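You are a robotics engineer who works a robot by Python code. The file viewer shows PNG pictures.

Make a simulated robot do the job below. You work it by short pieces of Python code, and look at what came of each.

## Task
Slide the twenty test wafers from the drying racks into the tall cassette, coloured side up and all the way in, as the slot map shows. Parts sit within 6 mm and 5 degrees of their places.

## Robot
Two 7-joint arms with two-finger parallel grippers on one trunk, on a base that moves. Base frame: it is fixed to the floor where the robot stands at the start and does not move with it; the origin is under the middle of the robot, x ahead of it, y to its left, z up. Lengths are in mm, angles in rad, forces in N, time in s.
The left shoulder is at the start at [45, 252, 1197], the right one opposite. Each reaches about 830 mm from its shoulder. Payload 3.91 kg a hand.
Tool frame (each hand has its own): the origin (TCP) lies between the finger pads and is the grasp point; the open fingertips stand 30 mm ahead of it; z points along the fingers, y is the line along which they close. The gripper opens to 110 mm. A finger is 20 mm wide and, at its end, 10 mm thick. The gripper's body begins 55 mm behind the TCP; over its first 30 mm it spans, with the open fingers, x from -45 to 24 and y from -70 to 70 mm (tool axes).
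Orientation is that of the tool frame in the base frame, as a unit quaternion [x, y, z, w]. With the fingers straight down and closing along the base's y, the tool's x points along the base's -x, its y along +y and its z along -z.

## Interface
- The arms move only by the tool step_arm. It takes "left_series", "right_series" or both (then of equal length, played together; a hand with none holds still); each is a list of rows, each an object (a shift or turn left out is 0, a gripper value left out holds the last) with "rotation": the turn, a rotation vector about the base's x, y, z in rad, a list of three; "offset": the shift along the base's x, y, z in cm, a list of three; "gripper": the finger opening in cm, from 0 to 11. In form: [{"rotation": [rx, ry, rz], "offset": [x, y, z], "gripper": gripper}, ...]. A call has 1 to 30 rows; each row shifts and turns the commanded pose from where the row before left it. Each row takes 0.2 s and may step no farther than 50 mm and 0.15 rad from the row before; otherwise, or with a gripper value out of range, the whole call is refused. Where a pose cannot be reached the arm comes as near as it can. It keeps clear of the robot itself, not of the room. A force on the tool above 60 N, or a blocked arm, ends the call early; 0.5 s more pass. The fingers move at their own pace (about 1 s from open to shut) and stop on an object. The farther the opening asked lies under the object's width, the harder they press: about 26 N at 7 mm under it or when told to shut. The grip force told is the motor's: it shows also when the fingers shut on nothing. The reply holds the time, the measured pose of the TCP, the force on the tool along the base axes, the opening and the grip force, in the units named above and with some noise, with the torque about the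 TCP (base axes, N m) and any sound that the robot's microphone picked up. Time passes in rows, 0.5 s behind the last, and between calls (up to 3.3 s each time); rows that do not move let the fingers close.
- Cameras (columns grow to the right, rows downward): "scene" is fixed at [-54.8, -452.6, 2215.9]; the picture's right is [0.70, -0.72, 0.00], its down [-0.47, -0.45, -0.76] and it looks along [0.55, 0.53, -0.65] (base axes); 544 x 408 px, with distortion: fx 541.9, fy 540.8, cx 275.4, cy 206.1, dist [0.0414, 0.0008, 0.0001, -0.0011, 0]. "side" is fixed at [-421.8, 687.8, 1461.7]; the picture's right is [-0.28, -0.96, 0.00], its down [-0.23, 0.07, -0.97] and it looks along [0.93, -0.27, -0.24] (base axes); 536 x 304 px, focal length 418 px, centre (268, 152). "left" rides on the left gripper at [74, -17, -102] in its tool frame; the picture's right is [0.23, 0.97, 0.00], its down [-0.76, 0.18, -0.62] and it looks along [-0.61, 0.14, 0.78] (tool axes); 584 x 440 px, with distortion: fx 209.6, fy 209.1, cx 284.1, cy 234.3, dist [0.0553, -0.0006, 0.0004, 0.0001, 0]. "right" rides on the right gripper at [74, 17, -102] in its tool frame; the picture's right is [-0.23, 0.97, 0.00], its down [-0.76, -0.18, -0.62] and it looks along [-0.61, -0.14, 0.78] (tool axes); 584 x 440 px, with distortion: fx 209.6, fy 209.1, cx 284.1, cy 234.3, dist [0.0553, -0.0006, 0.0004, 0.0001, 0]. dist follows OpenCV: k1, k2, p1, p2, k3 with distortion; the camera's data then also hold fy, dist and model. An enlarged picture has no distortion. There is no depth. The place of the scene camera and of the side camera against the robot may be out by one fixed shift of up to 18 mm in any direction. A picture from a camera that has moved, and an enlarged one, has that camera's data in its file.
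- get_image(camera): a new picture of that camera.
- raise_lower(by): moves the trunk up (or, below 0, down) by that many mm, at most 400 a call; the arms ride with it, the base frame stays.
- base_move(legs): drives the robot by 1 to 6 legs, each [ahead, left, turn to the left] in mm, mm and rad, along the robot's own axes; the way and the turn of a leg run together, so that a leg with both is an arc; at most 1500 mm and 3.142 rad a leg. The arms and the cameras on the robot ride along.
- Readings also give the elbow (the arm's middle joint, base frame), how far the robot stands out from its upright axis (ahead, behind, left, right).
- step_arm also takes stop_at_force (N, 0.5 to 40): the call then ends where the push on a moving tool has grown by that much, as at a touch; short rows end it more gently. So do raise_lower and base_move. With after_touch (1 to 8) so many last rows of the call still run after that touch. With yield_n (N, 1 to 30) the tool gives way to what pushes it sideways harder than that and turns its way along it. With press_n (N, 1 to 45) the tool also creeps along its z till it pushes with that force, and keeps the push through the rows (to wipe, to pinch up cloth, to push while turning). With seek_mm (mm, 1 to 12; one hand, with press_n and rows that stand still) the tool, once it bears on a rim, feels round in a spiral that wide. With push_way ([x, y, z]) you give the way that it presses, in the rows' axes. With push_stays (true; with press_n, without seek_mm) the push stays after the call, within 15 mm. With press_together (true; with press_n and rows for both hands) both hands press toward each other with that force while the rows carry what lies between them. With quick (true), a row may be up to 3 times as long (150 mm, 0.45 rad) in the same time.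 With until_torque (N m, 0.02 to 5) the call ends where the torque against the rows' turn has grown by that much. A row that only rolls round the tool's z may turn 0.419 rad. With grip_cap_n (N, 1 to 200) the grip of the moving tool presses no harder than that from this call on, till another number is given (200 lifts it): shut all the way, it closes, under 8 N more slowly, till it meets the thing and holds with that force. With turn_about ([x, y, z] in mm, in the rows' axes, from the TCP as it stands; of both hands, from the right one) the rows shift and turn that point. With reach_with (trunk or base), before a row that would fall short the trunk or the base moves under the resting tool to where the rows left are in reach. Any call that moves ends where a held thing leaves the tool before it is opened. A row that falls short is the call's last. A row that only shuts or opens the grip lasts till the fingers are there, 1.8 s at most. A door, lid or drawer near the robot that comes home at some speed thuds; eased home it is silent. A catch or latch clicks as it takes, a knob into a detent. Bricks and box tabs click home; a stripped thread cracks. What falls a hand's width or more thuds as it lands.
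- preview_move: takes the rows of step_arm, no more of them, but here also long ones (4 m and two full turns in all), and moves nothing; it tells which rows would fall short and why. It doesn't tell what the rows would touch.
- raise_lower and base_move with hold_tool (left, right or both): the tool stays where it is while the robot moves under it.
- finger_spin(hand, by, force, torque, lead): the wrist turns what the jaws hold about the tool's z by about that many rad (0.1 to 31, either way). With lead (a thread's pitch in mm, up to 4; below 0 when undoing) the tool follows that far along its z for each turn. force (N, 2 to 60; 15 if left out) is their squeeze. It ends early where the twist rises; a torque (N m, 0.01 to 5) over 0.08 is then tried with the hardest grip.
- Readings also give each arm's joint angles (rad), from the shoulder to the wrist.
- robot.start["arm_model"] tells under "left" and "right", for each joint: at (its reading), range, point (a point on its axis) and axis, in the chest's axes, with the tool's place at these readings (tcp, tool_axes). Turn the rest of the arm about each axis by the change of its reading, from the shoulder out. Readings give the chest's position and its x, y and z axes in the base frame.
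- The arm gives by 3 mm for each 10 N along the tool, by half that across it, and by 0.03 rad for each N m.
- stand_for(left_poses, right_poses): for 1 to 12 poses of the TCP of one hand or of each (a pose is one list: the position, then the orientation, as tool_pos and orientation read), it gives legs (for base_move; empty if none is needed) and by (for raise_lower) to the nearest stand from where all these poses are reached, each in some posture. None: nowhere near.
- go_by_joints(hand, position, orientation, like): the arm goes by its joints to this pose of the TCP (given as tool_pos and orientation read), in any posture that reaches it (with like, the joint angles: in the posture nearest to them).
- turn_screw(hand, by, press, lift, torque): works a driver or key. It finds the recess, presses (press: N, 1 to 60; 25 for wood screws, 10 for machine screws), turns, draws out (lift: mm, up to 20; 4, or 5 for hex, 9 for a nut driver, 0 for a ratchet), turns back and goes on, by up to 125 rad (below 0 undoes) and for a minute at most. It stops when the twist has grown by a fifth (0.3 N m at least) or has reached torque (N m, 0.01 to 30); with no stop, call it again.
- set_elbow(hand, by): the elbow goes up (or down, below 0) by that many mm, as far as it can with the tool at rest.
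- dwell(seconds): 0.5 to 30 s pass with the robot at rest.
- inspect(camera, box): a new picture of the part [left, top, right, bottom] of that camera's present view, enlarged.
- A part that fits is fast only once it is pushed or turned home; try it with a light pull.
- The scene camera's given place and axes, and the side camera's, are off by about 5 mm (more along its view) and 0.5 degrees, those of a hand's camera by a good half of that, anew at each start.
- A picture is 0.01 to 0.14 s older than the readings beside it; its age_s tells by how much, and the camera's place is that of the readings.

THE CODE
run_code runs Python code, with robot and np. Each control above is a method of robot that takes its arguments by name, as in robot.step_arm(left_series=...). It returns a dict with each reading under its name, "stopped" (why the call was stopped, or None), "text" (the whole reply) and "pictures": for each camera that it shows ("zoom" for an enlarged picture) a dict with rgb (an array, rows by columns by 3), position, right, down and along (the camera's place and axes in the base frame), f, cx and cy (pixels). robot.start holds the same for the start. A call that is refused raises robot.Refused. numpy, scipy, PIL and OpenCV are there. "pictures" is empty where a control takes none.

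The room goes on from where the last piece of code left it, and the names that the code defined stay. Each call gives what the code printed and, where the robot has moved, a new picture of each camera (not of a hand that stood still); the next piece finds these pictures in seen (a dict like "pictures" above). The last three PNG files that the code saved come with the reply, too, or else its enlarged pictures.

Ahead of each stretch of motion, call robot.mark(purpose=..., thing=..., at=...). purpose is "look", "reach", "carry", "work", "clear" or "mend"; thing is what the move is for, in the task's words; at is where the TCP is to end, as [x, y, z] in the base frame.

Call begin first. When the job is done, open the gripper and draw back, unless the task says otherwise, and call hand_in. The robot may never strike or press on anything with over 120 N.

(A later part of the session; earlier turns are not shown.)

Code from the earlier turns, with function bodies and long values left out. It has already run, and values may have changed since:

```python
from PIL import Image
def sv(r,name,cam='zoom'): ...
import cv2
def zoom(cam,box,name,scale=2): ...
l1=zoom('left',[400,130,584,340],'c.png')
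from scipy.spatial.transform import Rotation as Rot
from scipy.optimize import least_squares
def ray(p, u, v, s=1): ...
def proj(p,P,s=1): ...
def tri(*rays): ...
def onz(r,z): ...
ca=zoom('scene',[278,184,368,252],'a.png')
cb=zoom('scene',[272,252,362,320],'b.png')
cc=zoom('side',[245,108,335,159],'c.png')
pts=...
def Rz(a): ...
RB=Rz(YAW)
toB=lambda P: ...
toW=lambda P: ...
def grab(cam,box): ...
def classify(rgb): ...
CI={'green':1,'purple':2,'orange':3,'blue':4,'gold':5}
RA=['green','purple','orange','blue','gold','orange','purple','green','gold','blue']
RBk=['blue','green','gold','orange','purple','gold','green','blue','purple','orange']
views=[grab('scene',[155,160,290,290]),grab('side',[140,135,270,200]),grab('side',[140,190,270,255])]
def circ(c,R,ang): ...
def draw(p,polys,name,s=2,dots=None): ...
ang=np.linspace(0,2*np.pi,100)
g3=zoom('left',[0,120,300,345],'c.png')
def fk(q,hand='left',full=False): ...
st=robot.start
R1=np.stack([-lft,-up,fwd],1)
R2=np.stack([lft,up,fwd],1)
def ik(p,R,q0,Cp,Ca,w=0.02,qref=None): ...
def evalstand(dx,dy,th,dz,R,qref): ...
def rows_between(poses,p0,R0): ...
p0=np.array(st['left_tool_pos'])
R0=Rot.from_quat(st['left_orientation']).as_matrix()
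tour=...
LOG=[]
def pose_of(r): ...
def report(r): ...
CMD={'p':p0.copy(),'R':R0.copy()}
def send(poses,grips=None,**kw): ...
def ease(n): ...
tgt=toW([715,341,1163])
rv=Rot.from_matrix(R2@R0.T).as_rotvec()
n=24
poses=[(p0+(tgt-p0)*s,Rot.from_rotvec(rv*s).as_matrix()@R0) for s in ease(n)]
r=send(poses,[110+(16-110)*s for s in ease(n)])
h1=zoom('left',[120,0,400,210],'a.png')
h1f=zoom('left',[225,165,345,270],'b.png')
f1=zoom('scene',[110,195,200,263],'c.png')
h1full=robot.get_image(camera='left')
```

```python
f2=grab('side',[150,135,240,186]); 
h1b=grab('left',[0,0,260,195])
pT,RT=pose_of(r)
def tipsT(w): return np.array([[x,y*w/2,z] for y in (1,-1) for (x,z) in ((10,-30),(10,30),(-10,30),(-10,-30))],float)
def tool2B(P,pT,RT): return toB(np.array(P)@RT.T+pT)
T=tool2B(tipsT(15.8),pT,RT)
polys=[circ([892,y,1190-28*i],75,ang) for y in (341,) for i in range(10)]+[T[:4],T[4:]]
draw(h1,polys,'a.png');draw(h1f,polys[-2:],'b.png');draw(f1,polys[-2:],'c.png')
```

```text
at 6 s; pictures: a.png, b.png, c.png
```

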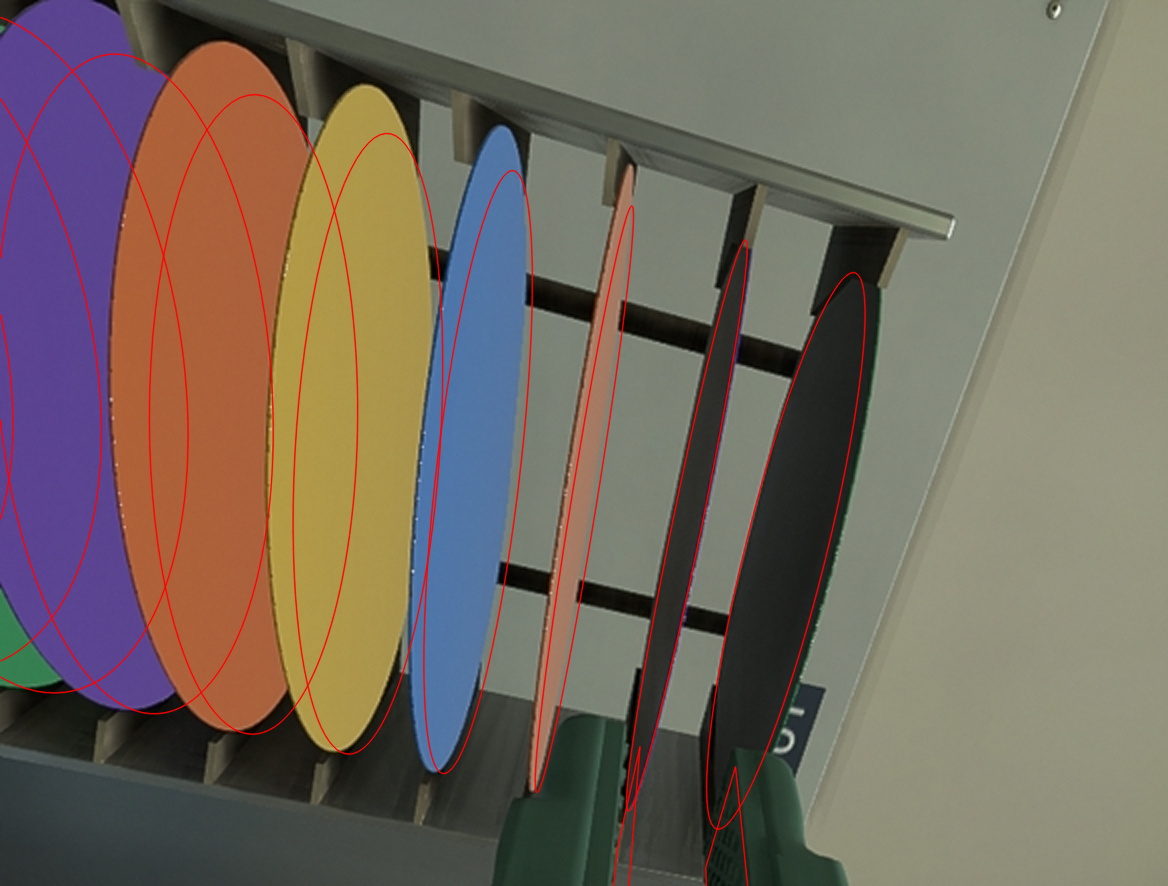

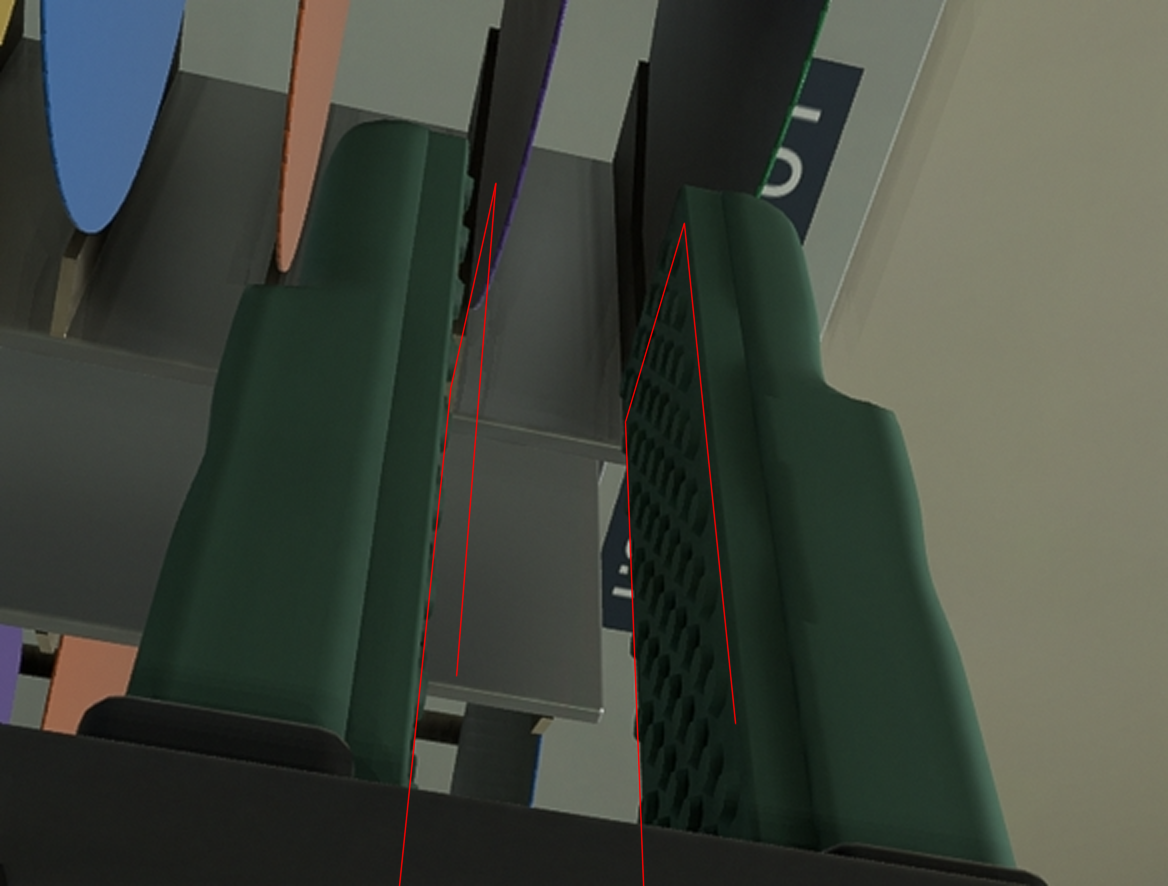

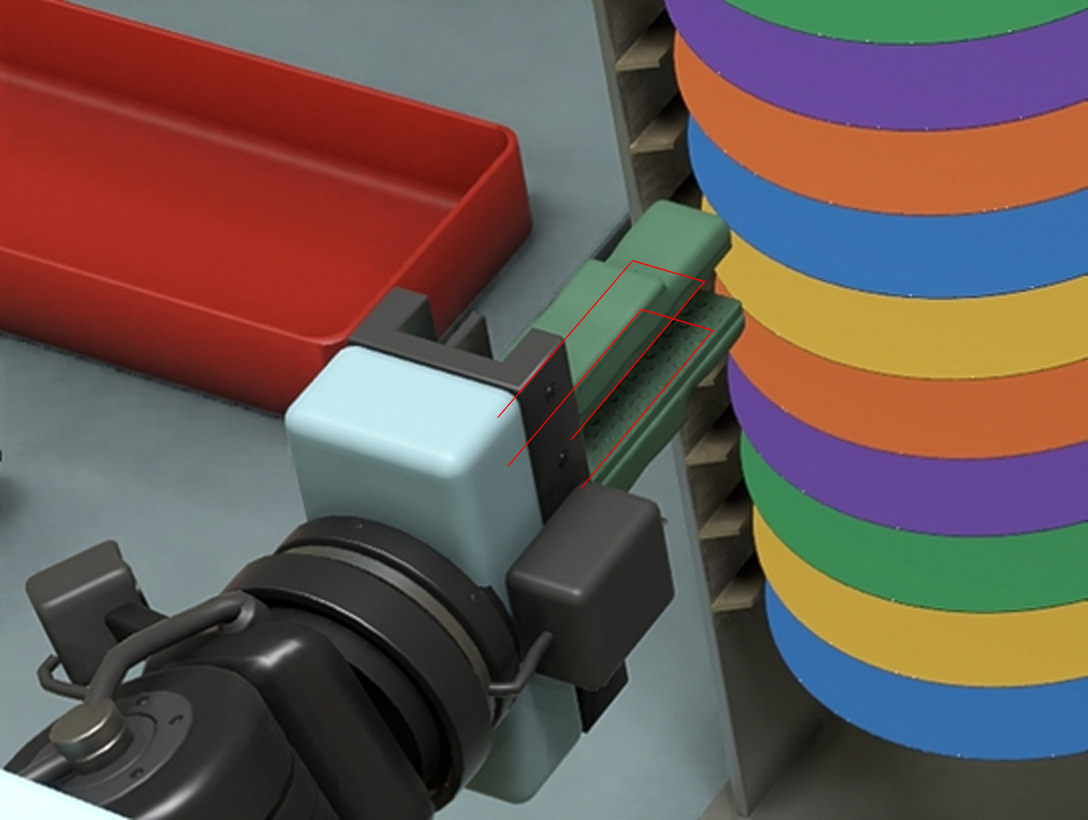

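```python
from scipy.ndimage import map_coordinates
def camof(p,cam,par,pid=None):
    # returns position, rotation (cols right, down, along) in B after correction
    A=np.stack([p['right'],p['down'],p['along']],1).astype(float)
    U,_,Vt=np.linalg.svd(A);A=U@Vt
    c=par[cam]; o=np.array(p['position'],float)+A@c[:3]; A=A@Rot.from_rotvec(c[3:]/1000).as_matrix()
    o=toB(o);A=RB.T@A
    if pid is not None and pid in par:
        d=par[pid]; o=o+d[:3]; A=Rot.from_rotvec(d[3:]/1000).as_matrix()@A
    return o,A
class V:
    def __init__(s,p,cam,pid=None,tool=None,w=None): s.p=p;s.cam=cam;s.pid=pid;s.tool=tool;s.w=w
    def pr(s,P,par=None):
        par=par or PAR
        o,A=camof(s.p,s.cam,par,s.pid); Q=(np.atleast_2d(P)-o)@A
        return np.stack([Q[:,0]/Q[:,2]*s.p['f']+s.p['cx']+par['pp'][0],Q[:,1]/Q[:,2]*s.p['f']+s.p['cy']+par['pp'][1]],1)
    def ray(s,u,v,sc=2,par=None):
        par=par or PAR
        o,A=camof(s.p,s.cam,par,s.pid); u=(u+.5)/sc-.5;v=(v+.5)/sc-.5
        d=A@np.array([(u-s.p['cx']-par['pp'][0])/s.p['f'],(v-s.p['cy']-par['pp'][1])/s.p['f'],1]); return o,d/np.linalg.norm(d)
    def draw(s,polys,name,sc=2,marks=None,gain=1.0):
        im=cv2.resize(s.p['rgb'],None,fx=sc,fy=sc,interpolation=cv2.INTER_CUBIC)
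        im=np.clip(255*(im/255.)**(1/gain),0,255).astype(np.uint8).copy()
        for P in polys:
            uv=(s.pr(P)+.5)*sc-.5
            if len(uv)==1: cv2.circle(im,tuple(np.round(uv[0]*16).astype(int).tolist()),48,(255,0,0),1,cv2.LINE_AA,4)
            else: cv2.polylines(im,[np.round(np.clip(uv,-1e5,1e5)*16).astype(np.int32)],False,(255,0,0),1,cv2.LINE_AA,4)
        if marks is not None:
            for u in marks: cv2.circle(im,tuple(np.round(((u+.5)*sc-.5)*16).astype(int).tolist()),24,(0,255,255),-1,cv2.LINE_AA,4)
        Image.fromarray(im).save(name)
PAR={'scene':np.zeros(6),'side':np.zeros(6),'left':np.zeros(6),'pp':np.array([-.5,-.5]),
     'A':np.array([892.,341,1190]),'B':np.array([892.,131,1190]),'wf':np.array([75.,28.]),'fing':np.array([10.,0.5,30.]),'yaw':np.array([0.])}
PRI={'scene':(np.zeros(6),np.array([12,12,12,8,8,8.])),'side':(np.zeros(6),np.array([12,12,12,8,8,8.])),'left':(np.zeros(6),np.array([3,3,3,6,6,6.])),
     'wf':(np.array([75.,28]),np.array([.5,.5])),'fing':(np.array([10,.5,30.]),np.array([.3,.7,.4]))}
def addpose(pid): PAR[pid]=np.zeros(6); PRI[pid]=(np.zeros(6),np.array([.15,.15,.15,1,1,1.]))
addpose('p0');addpose('p1')
T0=(p0,R0);T1=(pT,RT)
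OBS=[] # (view, uv array, fun, normals or None, sigma)
def addpt(v,u,w,fun,sig=1.0,sc=2): OBS.append((v,np.array([[(u+.5)/sc-.5,(w+.5)/sc-.5]]),fun,None,sig))
def ftip(v,sx,sy,z=None):
    def f(par):
        g=par['fing']; P=tool2B([[sx*g[0],sy*(v.w/2+g[1]),g[2] if z is None else z]],*v.tool)
        if v.pid in par:
            o,_=camof(v.p,v.cam,par,None); d=par[v.pid]; P=(P-o)@Rot.from_rotvec(d[3:]/1000).as_matrix().T+o+d[:3]
        return P
    return f
vg3=V(g3,'left','p0',T0,110);vl1=V(l1,'left','p0',T0,110);vh1=V(h1,'left','p1',T1,15.8);vh1f=V(h1f,'left','p1',T1,15.8);vh1b=V(h1b,'left','p1',T1,15.8)
vf1=V(f1,'scene',None,T1,15.8);vf2=V(f2,'side',None,T1,15.8)
addpt(vg3,738,183,ftip(vg3,1,-1));addpt(vg3,742,280,ftip(vg3,-1,-1))
addpt(vl1,227,295,ftip(vl1,1,1));addpt(vl1,181,383,ftip(vl1,-1,1))
addpt(vh1f,685,186,ftip(vh1f,1,1));addpt(vh1f,468,141,ftip(vh1f,1,-1));addpt(vh1f,622,380,ftip(vh1f,-1,1),3)
addpt(vf1,739,302,ftip(vf1,-1,-1),1.5);addpt(vf1,731,249,ftip(vf1,-1,1),2)
def wcen(par,rack,i):
    c=par[rack]-np.array([0,0,par['wf'][1]*i]); k=rack+str(i)
    return c+par[k] if k in par else c
def wfun(rack,i,a): return lambda par: circ(wcen(par,rack,i),par['wf'][0],a)
def snap(v,fun,mask,win,a):
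    P=fun(a)(PAR); uv=v.pr(P); t=v.pr(fun(a+0.01)(PAR))-uv; t/=np.linalg.norm(t,axis=1)[:,None]+1e-9
    n=np.stack([t[:,1],-t[:,0]],1); c=v.pr(fun(np.linspace(0,6.28,24))(PAR)).mean(0)
    if np.sum((uv-c)*n)<0: n=-n
    s=np.arange(-win-2,win+2.01,0.25); out=[]
    H,W=mask.shape
    for k in range(len(a)):
        q=uv[k]+s[:,None]*n[k]
        if q.min()<1 or q[:,0].max()>W-2 or q[:,1].max()>H-2: continue
        m=map_coordinates(mask,[q[:,1],q[:,0]],order=1)
        idx=[j for j in np.where((m[:-1]>=.5)&(m[1:]<.5))[0] if j>=8 and j<len(s)-9 and m[j-8]>.8 and m[j+8]<.2]
        if not idx: continue
        j=min(idx,key=lambda j:abs(s[j])); d=s[j]+0.25*(m[j]-.5)/(m[j]-m[j+1])
        out.append((a[k],uv[k]+d*n[k],n[k]))
    return out
def solve(keys,obs,fs=1.0):
    sz=[len(PAR[k]) for k in keys]
    def unpack(x):
        par=dict(PAR);i=0
        for k,n in zip(keys,sz): par[k]=x[i:i+n];i+=n
        return par
    def res(x):
        par=unpack(x);R=[]
        for v,uv,fun,n,sig in obs:
            e=v.pr(fun(par),par)-uv
            e=(e.ravel() if n is None else (e*n).sum(1))/sig
            R.append(np.sign(e)*fs*np.sqrt(np.log1p((e/fs)**2)) if n is not None else e)
        for k in keys:
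            if k in PRI: R.append((par[k]-PRI[k][0])/PRI[k][1])
        return np.concatenate(R)
    s=least_squares(res,np.concatenate([PAR[k] for k in keys]),x_scale='jac',max_nfev=25,diff_step=None)
    PAR.update({k:v.copy() for k,v in unpack(s.x).items()})
    return s
def softmask(p,col):
    return cv2.GaussianBlur((classify(p['rgb'])==CI[col]).astype(np.float32),(0,0),0.7)
# rough start: hand-picked outline extremes are close to a -13 mm shift
sh=np.array([-13.,3,0]); PAR['A']+=sh;PAR['B']+=sh
for cam,p in (('scene',f1),('side',f2)):
    A=np.stack([p['right'],p['down'],p['along']],1); PAR[cam][:3]=A.T@toW(sh)
solve(['left','fing'],[o for o in OBS if o[0].cam=='left']); print(PAR['left'],PAR['fing'])
for v,uv,fun,n,sig in OBS: print((v.pr(fun(PAR))-uv).round(1),end=' ')
vs=[V(views[0],'scene'),V(views[1],'side'),V(views[2],'side')]
vh1.draw([circ(wcen(PAR,'A',i),75,ang) for i in range(10)],'a.png')
vf2.draw([T[:4],T[4:]],'b.png')
```

```text
[-0.7   1.93 -0.61 -4.21 13.13  4.68] [10.16  1.2  30.03]
[[ 3.2 -7.3]] [[ 1.8 -0.4]] [[ 3.4 -5.6]] [[ 1.1 -1.3]] [[-2.3  3.5]] [[-2.2  3. ]] [[-1.   7.9]] [[6.  0.3]] [[ 5.4 -1.3]]
at 6 s; pictures: a.png, b.png
```

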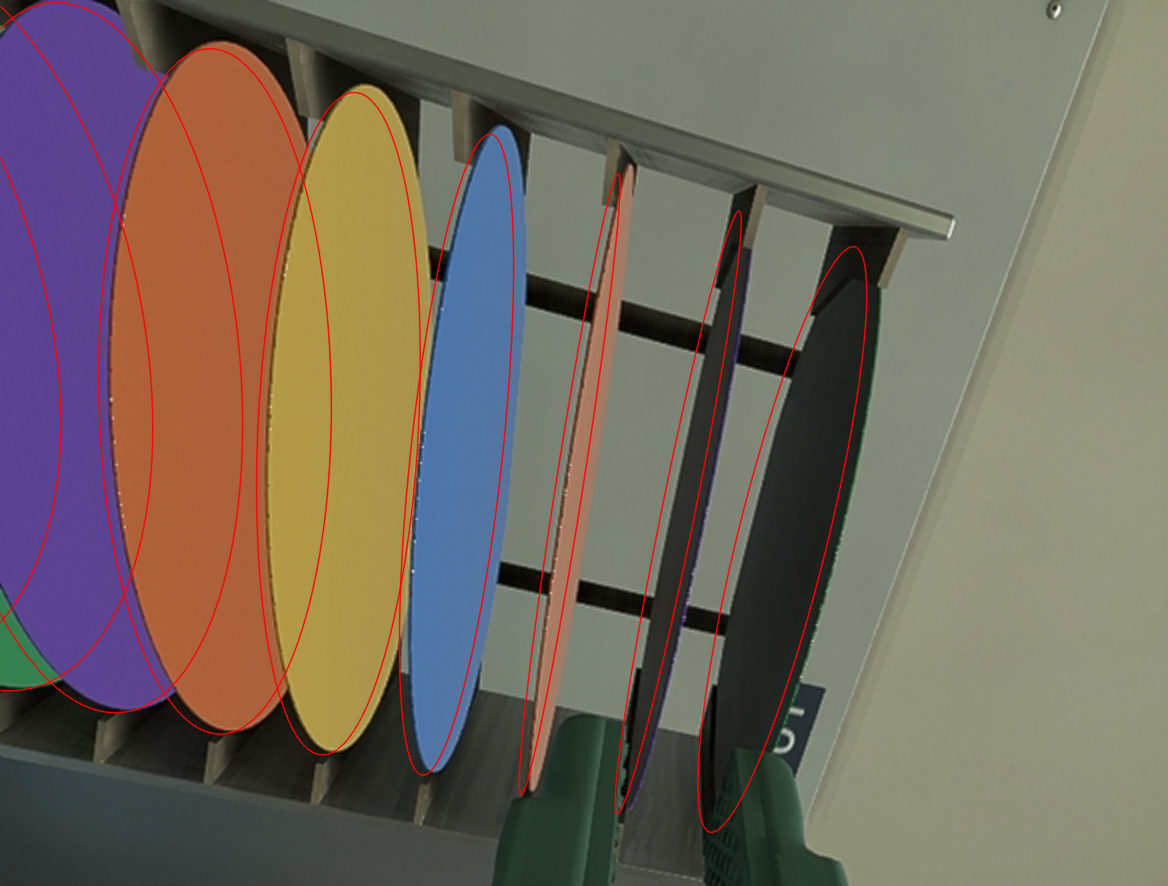

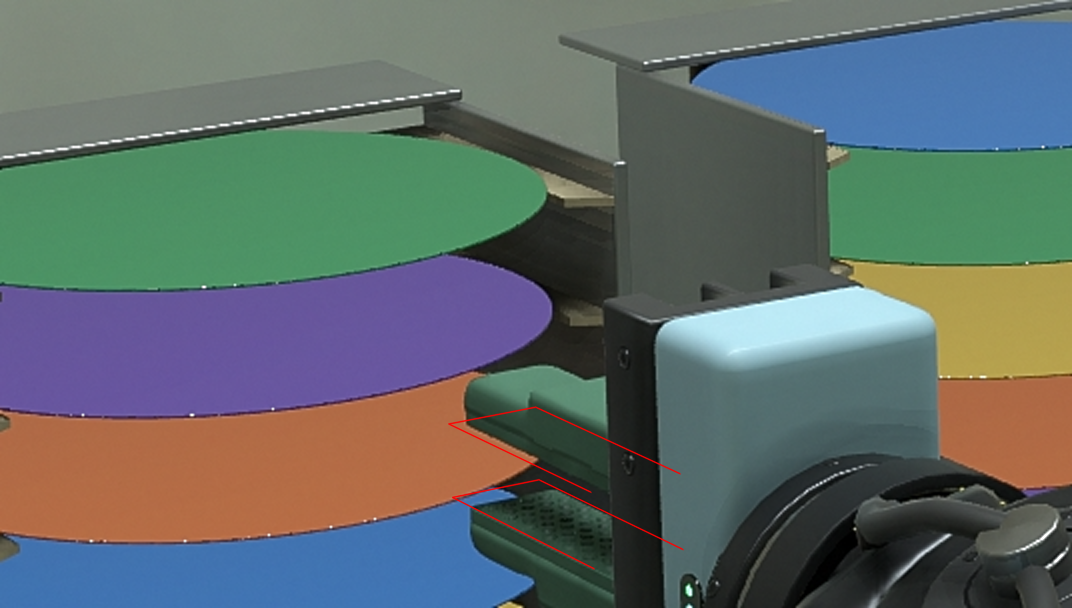

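```python
PAR['fing']=np.array([9,.5,30.,30]);PRI['fing']=(np.array([9.5,.5,30.,30]),np.array([1,.7,.7,4]))
def ftip(v,sx,sy,z=None):
    def f(par):
        g=par['fing']; P=tool2B([[sx*g[0],sy*(v.w/2+g[1]),g[2] if v.w>80 else g[3]]],*v.tool)
        if v.pid in par:
            o,_=camof(v.p,v.cam,par,None); d=par[v.pid]; P=(P-o)@Rot.from_rotvec(d[3:]/1000).as_matrix().T+o+d[:3]
        return P
    return f
OBS=[]
addpt(vg3,738,183,ftip(vg3,1,-1));addpt(vg3,742,280,ftip(vg3,-1,-1))
addpt(vl1,227,295,ftip(vl1,1,1));addpt(vl1,181,383,ftip(vl1,-1,1))
addpt(vh1f,685,186,ftip(vh1f,1,1));addpt(vh1f,468,141,ftip(vh1f,1,-1));addpt(vh1f,622,380,ftip(vh1f,-1,1),3)
addpt(vf1,739,302,ftip(vf1,-1,-1),1.5);addpt(vf1,731,249,ftip(vf1,-1,1),2)
addpt(vf2,471,507,ftip(vf2,1,-1),1.5);addpt(vf2,468,424,ftip(vf2,1,1),2);addpt(vf2,549,490,ftip(vf2,-1,-1),2)
# cassette label centres
PAR['C']=np.array([827.,-94.5,981]); PAR['cg']=np.array([9.5,88.,0.]) # pitch, half label spacing, yaw mrad
def cas(par,P):
    return np.atleast_2d(np.array(P,float))@Rz(par['cg'][2]/1000).T+par['C']
def lab(side,k): return lambda par: cas(par,[0,side*par['cg'][1],(k-1)*par['cg'][0]])
VW={}
def vof(p,cam):
    if id(p) not in VW: VW[id(p)]=V(p,cam)
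    return VW[id(p)]
for k,(a,b) in pts.items():
    if k[0] in 'LR':
        f=lab(1 if k[0]=='L' else -1,int(k[1:]))
        addpt(vof(a[0],'scene'),a[1],a[2],f,0.7);addpt(vof(b[0],'side'),b[1],b[2],f,0.7)
COL={'A':RA,'B':RBk}
WV=[(vs[0],'AB',range(10)),(vs[1],'AB',range(5)),(vs[2],'AB',range(4,10)),(vh1,'A',range(3,8)),(vh1b,'A',range(3,10)),(vl1,'A',range(5,10)),(vg3,'B',range(7,10))]
MK={}
def waferobs(win,WV):
    out=[]
    for v,racks,ii in WV:
        for rk in racks:
            for i in ii:
                key=(id(v),COL[rk][i])
                if key not in MK: MK[key]=softmask(v.p,COL[rk][i])
                s=snap(v,lambda a:wfun(rk,i,a),MK[key],win,np.linspace(0,2*np.pi,72,endpoint=False))
                if len(s)>4: out.append((v,np.array([x[1] for x in s]),wfun(rk,i,np.array([x[0] for x in s])),np.array([x[2] for x in s]),1.0))
    return out
keys=['scene','side','left','A','B','wf','fing','C','cg','p0','p1']
for win in (8,5,3,2):
    wo=waferobs(win,WV); s=solve(keys,OBS+wo,fs=win/3)
    print(win,sum(len(o[1]) for o in wo),s.cost)
for k in keys: print(k,PAR[k])
for v,uv,fun,n,sig in OBS: print((v.pr(fun(PAR))-uv).round(1),end=' ')
for v,n in ((vh1,'a'),(vs[0],'b'),(vh1b,'c')):
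    v.draw([circ(wcen(PAR,rk,i),PAR['wf'][0],ang) for i in range(10) for rk in ('AB' if v.cam!='left' else 'A')],n+'.png',marks=np.concatenate([o[1] for o in wo if o[0] is v]))
```

```text
8 1782 935.2104073220709
5 1807 542.4340867567913
3 1757 325.8161745098718
2 1707 233.77570100289697
scene [ -1.26  10.85 -25.99   3.82   0.38  -1.24]
side [  3.38  12.38 -20.7   10.15  -1.29   4.55]
left [  0.64  -0.51   1.13 -11.16   4.31   3.26]
A [ 884.22  344.17 1192.19]
B [ 884.74  131.93 1192.16]
wf [75.77 28.19]
fing [ 9.59  1.09 30.32 34.22]
C [ 835.95 -100.41  978.19]
cg [ 9.58 89.37  1.58]
p0 [-0.   -0.02 -0.01 -0.8   0.3  -0.17]
p1 [ 0.1  -0.02  0.14  0.08 -1.26  0.03]
[[ 1.7 -3. ]] [[0.8 0.9]] [[ 4.9 -1.4]] [[3.7 0.4]] [[-4.4  0.9]] [[-1.8  1. ]] [[-0.6 -1.1]] [[ 1.6 -2.3]] [[ 1.1 -3.3]] [[-0.  -1.6]] [[-0.7 -1.5]] [[ 1.9 -1.3]] [[-0.3 -0.3]] [[-0.5  0.4]] [[ 0.4 -0.6]] [[-0.2 -0.2]] [[-0.4 -0.2]] [[ 0.1 -0.3]] [[ 0.1 -0.7]] [[0.5 0.2]] [[-0.1 -0.1]] [[ 0.8 -0.3]] [[-0.4  0.4]] [[ 0.7 -0.2]] [[-0.1 -0.2]] [[-0.7  0.8]] [[ 0.4 -0.1]] [[-0.7  0.5]] [[0.3 0.4]] [[-0.2  0.1]] [[-0.1  0.2]] [[ 0.4 -0.2]] [[-0.   0.4]] [[ 0.4 -0. ]]
at 6 s; pictures: a.png, b.png, c.png
```

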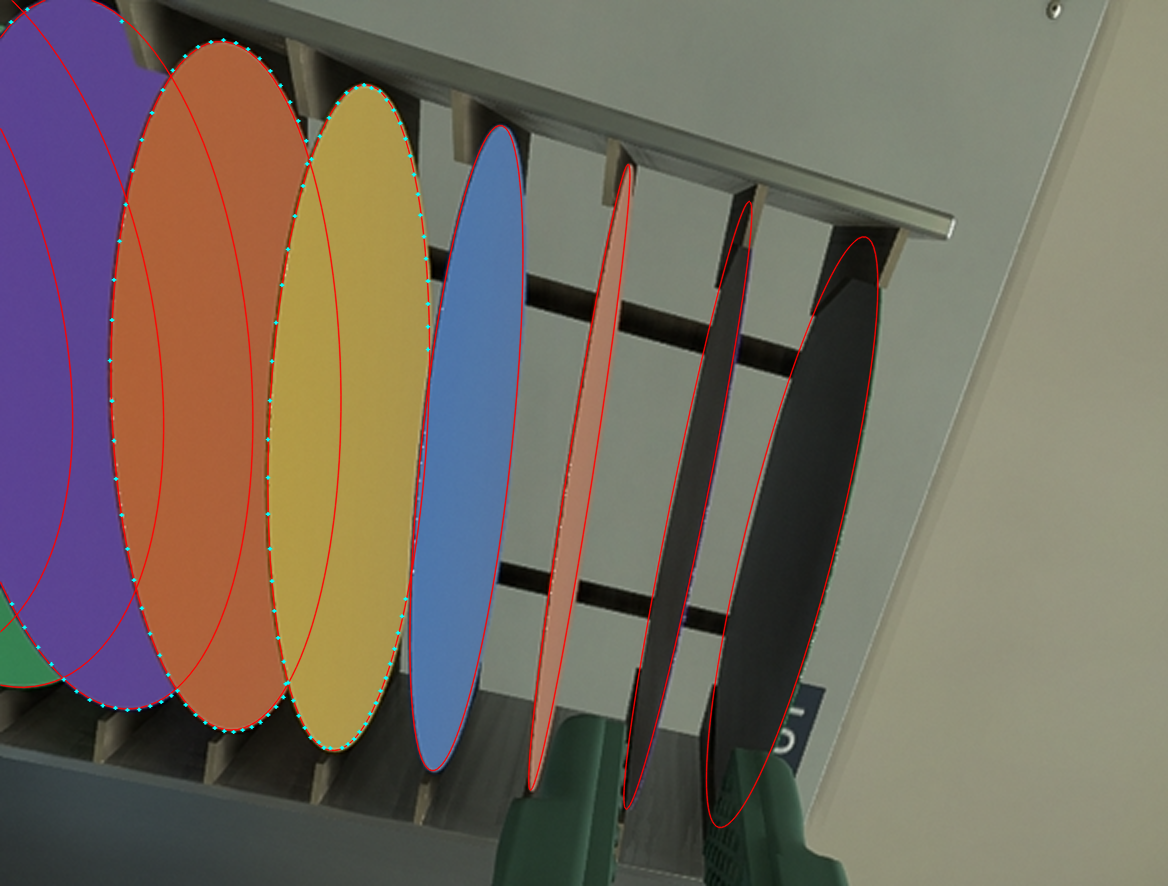

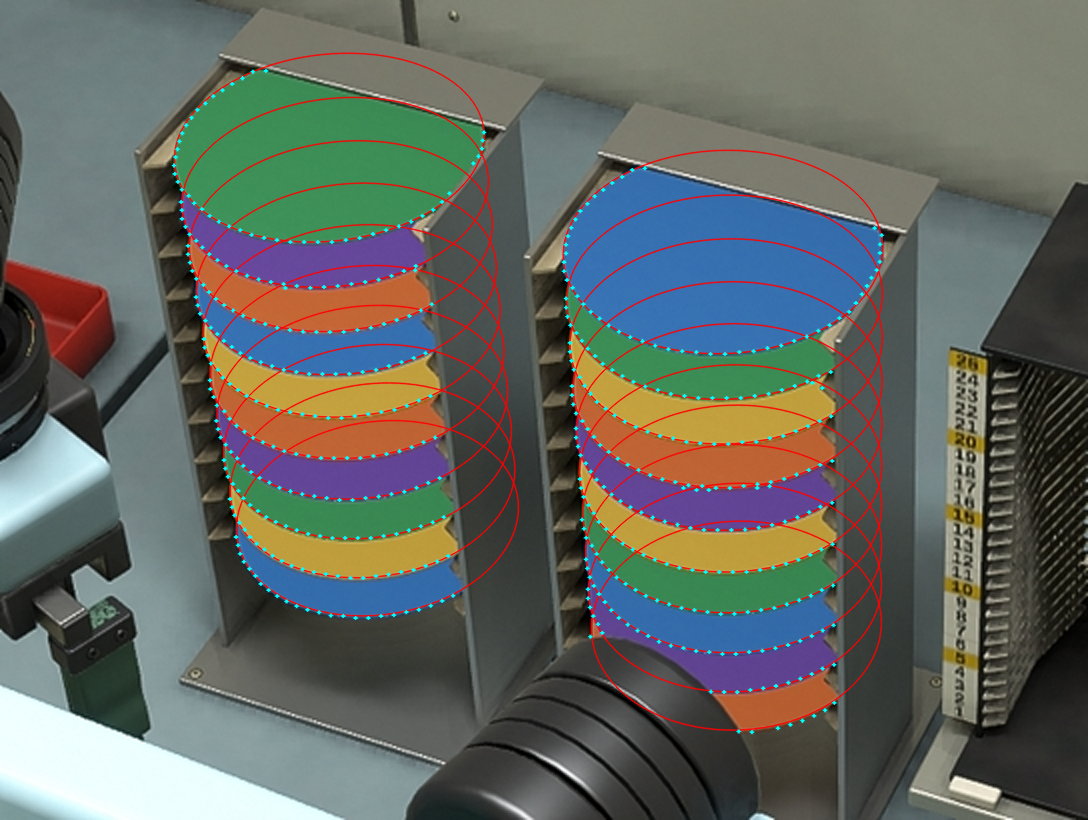

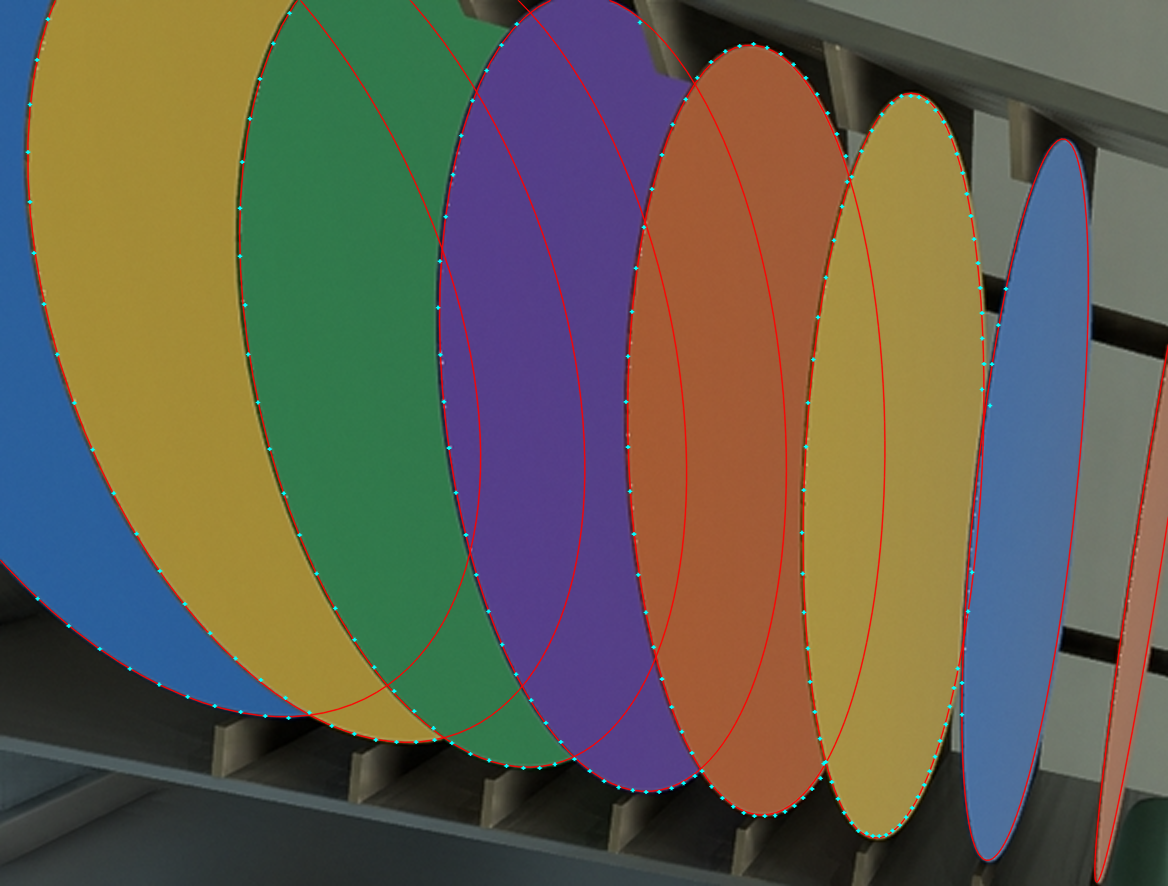

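```python
PRI['wf']=(np.array([75.,28]),np.array([.03,.1]))
for win in (3,2):
    wo=waferobs(win,WV); s=solve(keys,OBS+wo,fs=win/3)
    print(win,sum(len(o[1]) for o in wo),s.cost)
for k in keys: print(k,PAR[k])
for v,uv,fun,n,sig in OBS[:12]: print((v.pr(fun(PAR))-uv).round(1),end=' ')
print()
def T2(a,b): return tri(vof(a[0],'scene').ray(a[1],a[2]),vof(b[0],'side').ray(b[1],b[2]))
for k,(a,b) in pts.items():
    if k[0] not in 'LR': P,e=T2(a,b); print(k,P,P-PAR['C'],e)
def big(p,box,name,sc=6,gain=1.5):
    im=p['rgb'][box[1]//2:box[3]//2,box[0]//2:box[2]//2]
    im=cv2.resize(im,None,fx=sc,fy=sc,interpolation=cv2.INTER_CUBIC)
    Image.fromarray(np.clip(255*(im/255.)**(1/gain),0,255).astype(np.uint8)).save(name)
big(cc,(560,200,940,480),'a.png');big(ca,(100,360,420,640),'b.png');big(cb,(160,60,480,320),'c.png')
```

```text
3 1738 316.5436498988834
2 1709 239.18211837049117
scene [ -3.01  11.83 -13.22   4.16  -0.31  -1.82]
side [  2.35  12.58 -12.07   9.9   -1.64   4.34]
left [  0.6   -0.64   1.77 -11.77   4.66   3.09]
A [ 882.29  344.28 1191.93]
B [ 883.05  133.76 1191.84]
wf [75.01 27.94]
fing [ 9.58  0.98 30.33 33.93]
C [835.08 -96.72 979.59]
cg [ 9.5  88.65  2.31]
p0 [-0.   -0.   -0.02 -0.34  0.33  0.38]
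p1 [ 0.12 -0.05  0.17  0.44 -1.09 -0.22]
[[ 1.3 -3.4]] [[0.4 0.6]] [[ 5.2 -1.6]] [[3.9 0.3]] [[-4.7  1. ]] [[-1.5  1.3]] [[-1.1 -0.6]] [[ 2.1 -2.8]] [[ 1.7 -3.7]] [[-0.3 -1.8]] [[-0.9 -1.6]] [[ 1.9 -1.7]] 
top_BL [ 959.42  -13.87 1220.25] [124.34  82.86 240.66] [0.1, 0.1]
top_FL [ 835.19  -14.62 1218.85] [  0.11  82.1  239.26] [0.1, 0.1]
top_BR [ 960.   -179.39 1220.38] [124.92 -82.66 240.8 ] [0.0, 0.0]
stand_FL [797.     1.94 958.1 ] [-38.08  98.67 -21.49] [0.1, 0.1]
stand_FR [ 797.53 -196.13  958.17] [-37.55 -99.41 -21.42] [0.0, 0.0]
rodL [ 894.03  -74.62 1006.37] [58.95 22.1  26.79] [14.9, 14.9]
A_frontL [ 835.67  423.33 1197.07] [  0.59 520.06 217.48] [0.3, 0.3]
A_topBL [ 956.15  424.88 1201.82] [121.07 521.61 222.23] [0.6, 0.6]
B_topBL [ 957.4   213.33 1202.22] [122.32 310.05 222.63] [0.6, 0.6]
B_frontL [ 835.53  212.25 1196.39] [  0.45 308.98 216.8 ] [1.4, 1.4]
B_frontR [ 835.29   54.72 1199.05] [  0.21 151.44 219.46] [0.2, 0.2]
at 6 s; pictures: a.png, b.png, c.png
```

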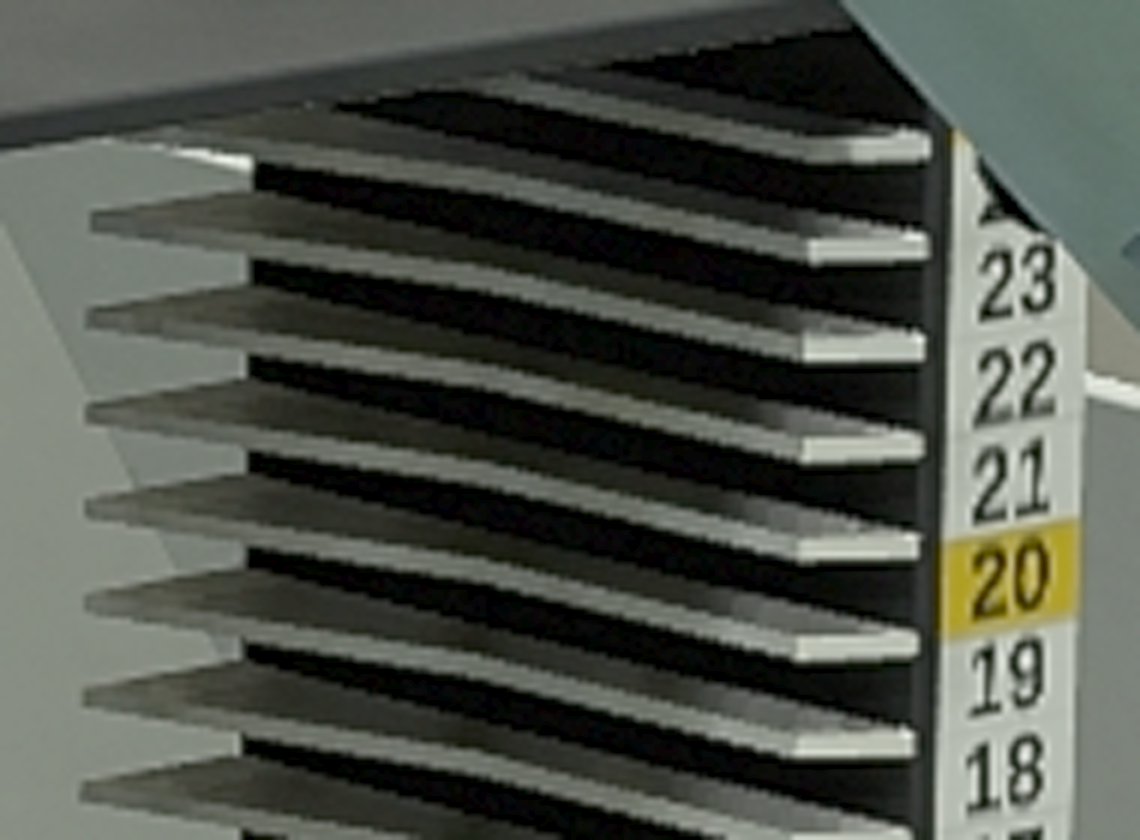

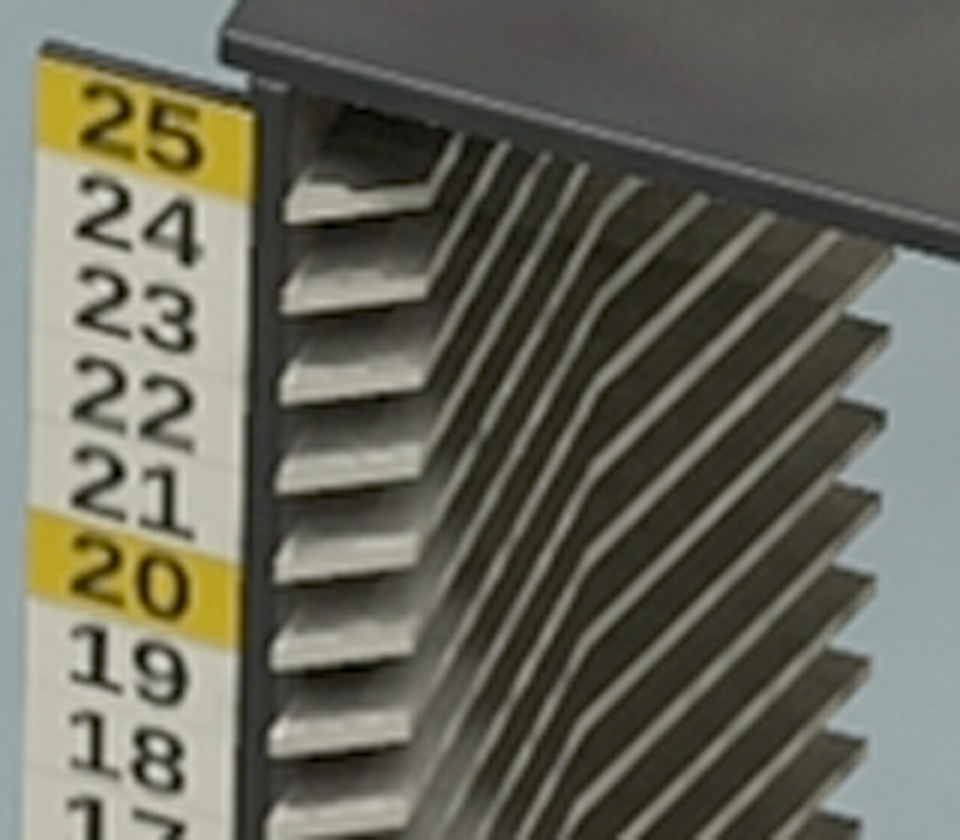

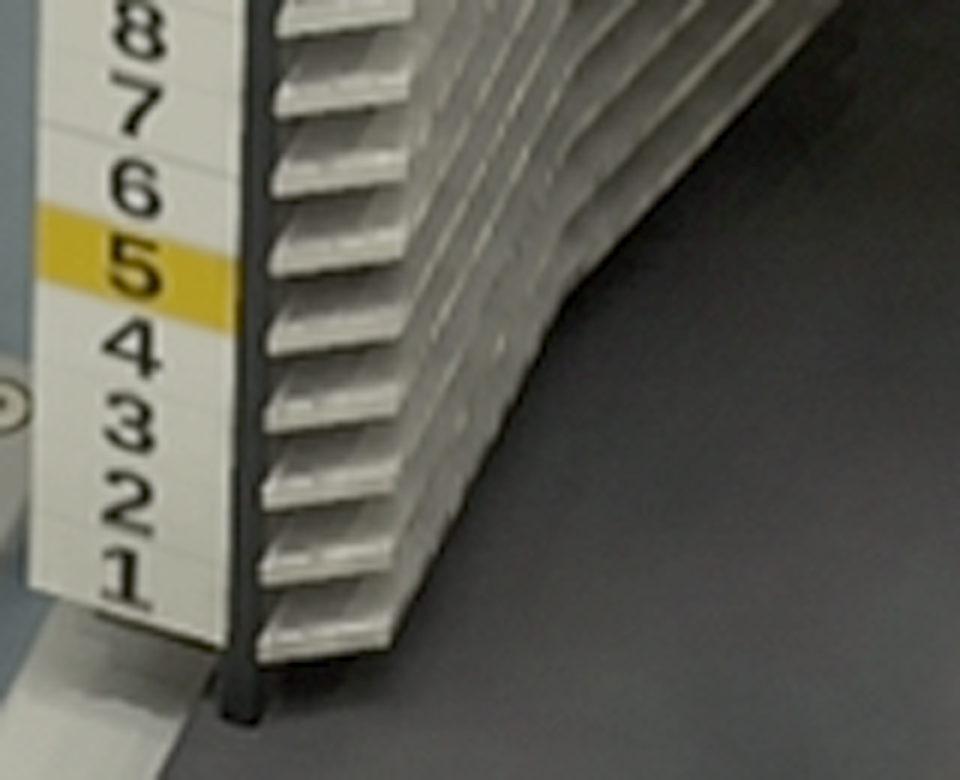

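```python
def cmdB(): return toB(CMD['p'])
def line(a,b,n,prof=ease): 
    a=np.array(a,float);b=np.array(b,float); return [a+(b-a)*s for s in prof(n)]
def go(ptsB,grips=None,R=None,**kw):
    R=CMD['R'] if R is None else R
    return send([(toW(p),R) for p in ptsB],grips,**kw)
def mark(purpose,thing,B): robot.mark(purpose=purpose,thing=thing,at=[float(x) for x in toW(B)])
err=toB(pT)-cmdB()
G=np.array([793.3,344.3,1164.6])
mark('reach','purple wafer',G)
r=go(line(cmdB(),G-err,7)); report(r)
h2=zoom('left',[170,20,390,260],'a.png'); h2f=zoom('left',[235,150,335,225],'b.png'); f3=zoom('scene',[145,165,235,233],'c.png')
T2_=pose_of(r)
```

```text
t 7.3 stop None B [ 793.62  344.3  1166.4 ] rot mrad [-0.79  1.17 -1.37] F [ 0.5  -0.09 -0.3 ] M [ 0.01 -0.01  0.02] w 15.8 gf 0.0
   q [ 0.82  1.18 -0.23  1.62  0.11 -0.58 -0.53] elbow [ 329.  465. 1092.] chest [25.7, 0.2, 1204.5]
1.92 times; it has an f, cx and cy of its own 403.3 299.4 393.2 (443, 584, 3)
5.86 times; it has an f, cx and cy of its own 1228.5 286.7 494.2 (443, 584, 3)
6.01 times; it has an f, cx and cy of its own 3259.0 784.1 247.6 (410, 544, 3)
at 7 s; pictures: scene, left, side, a.png, b.png, c.png
```

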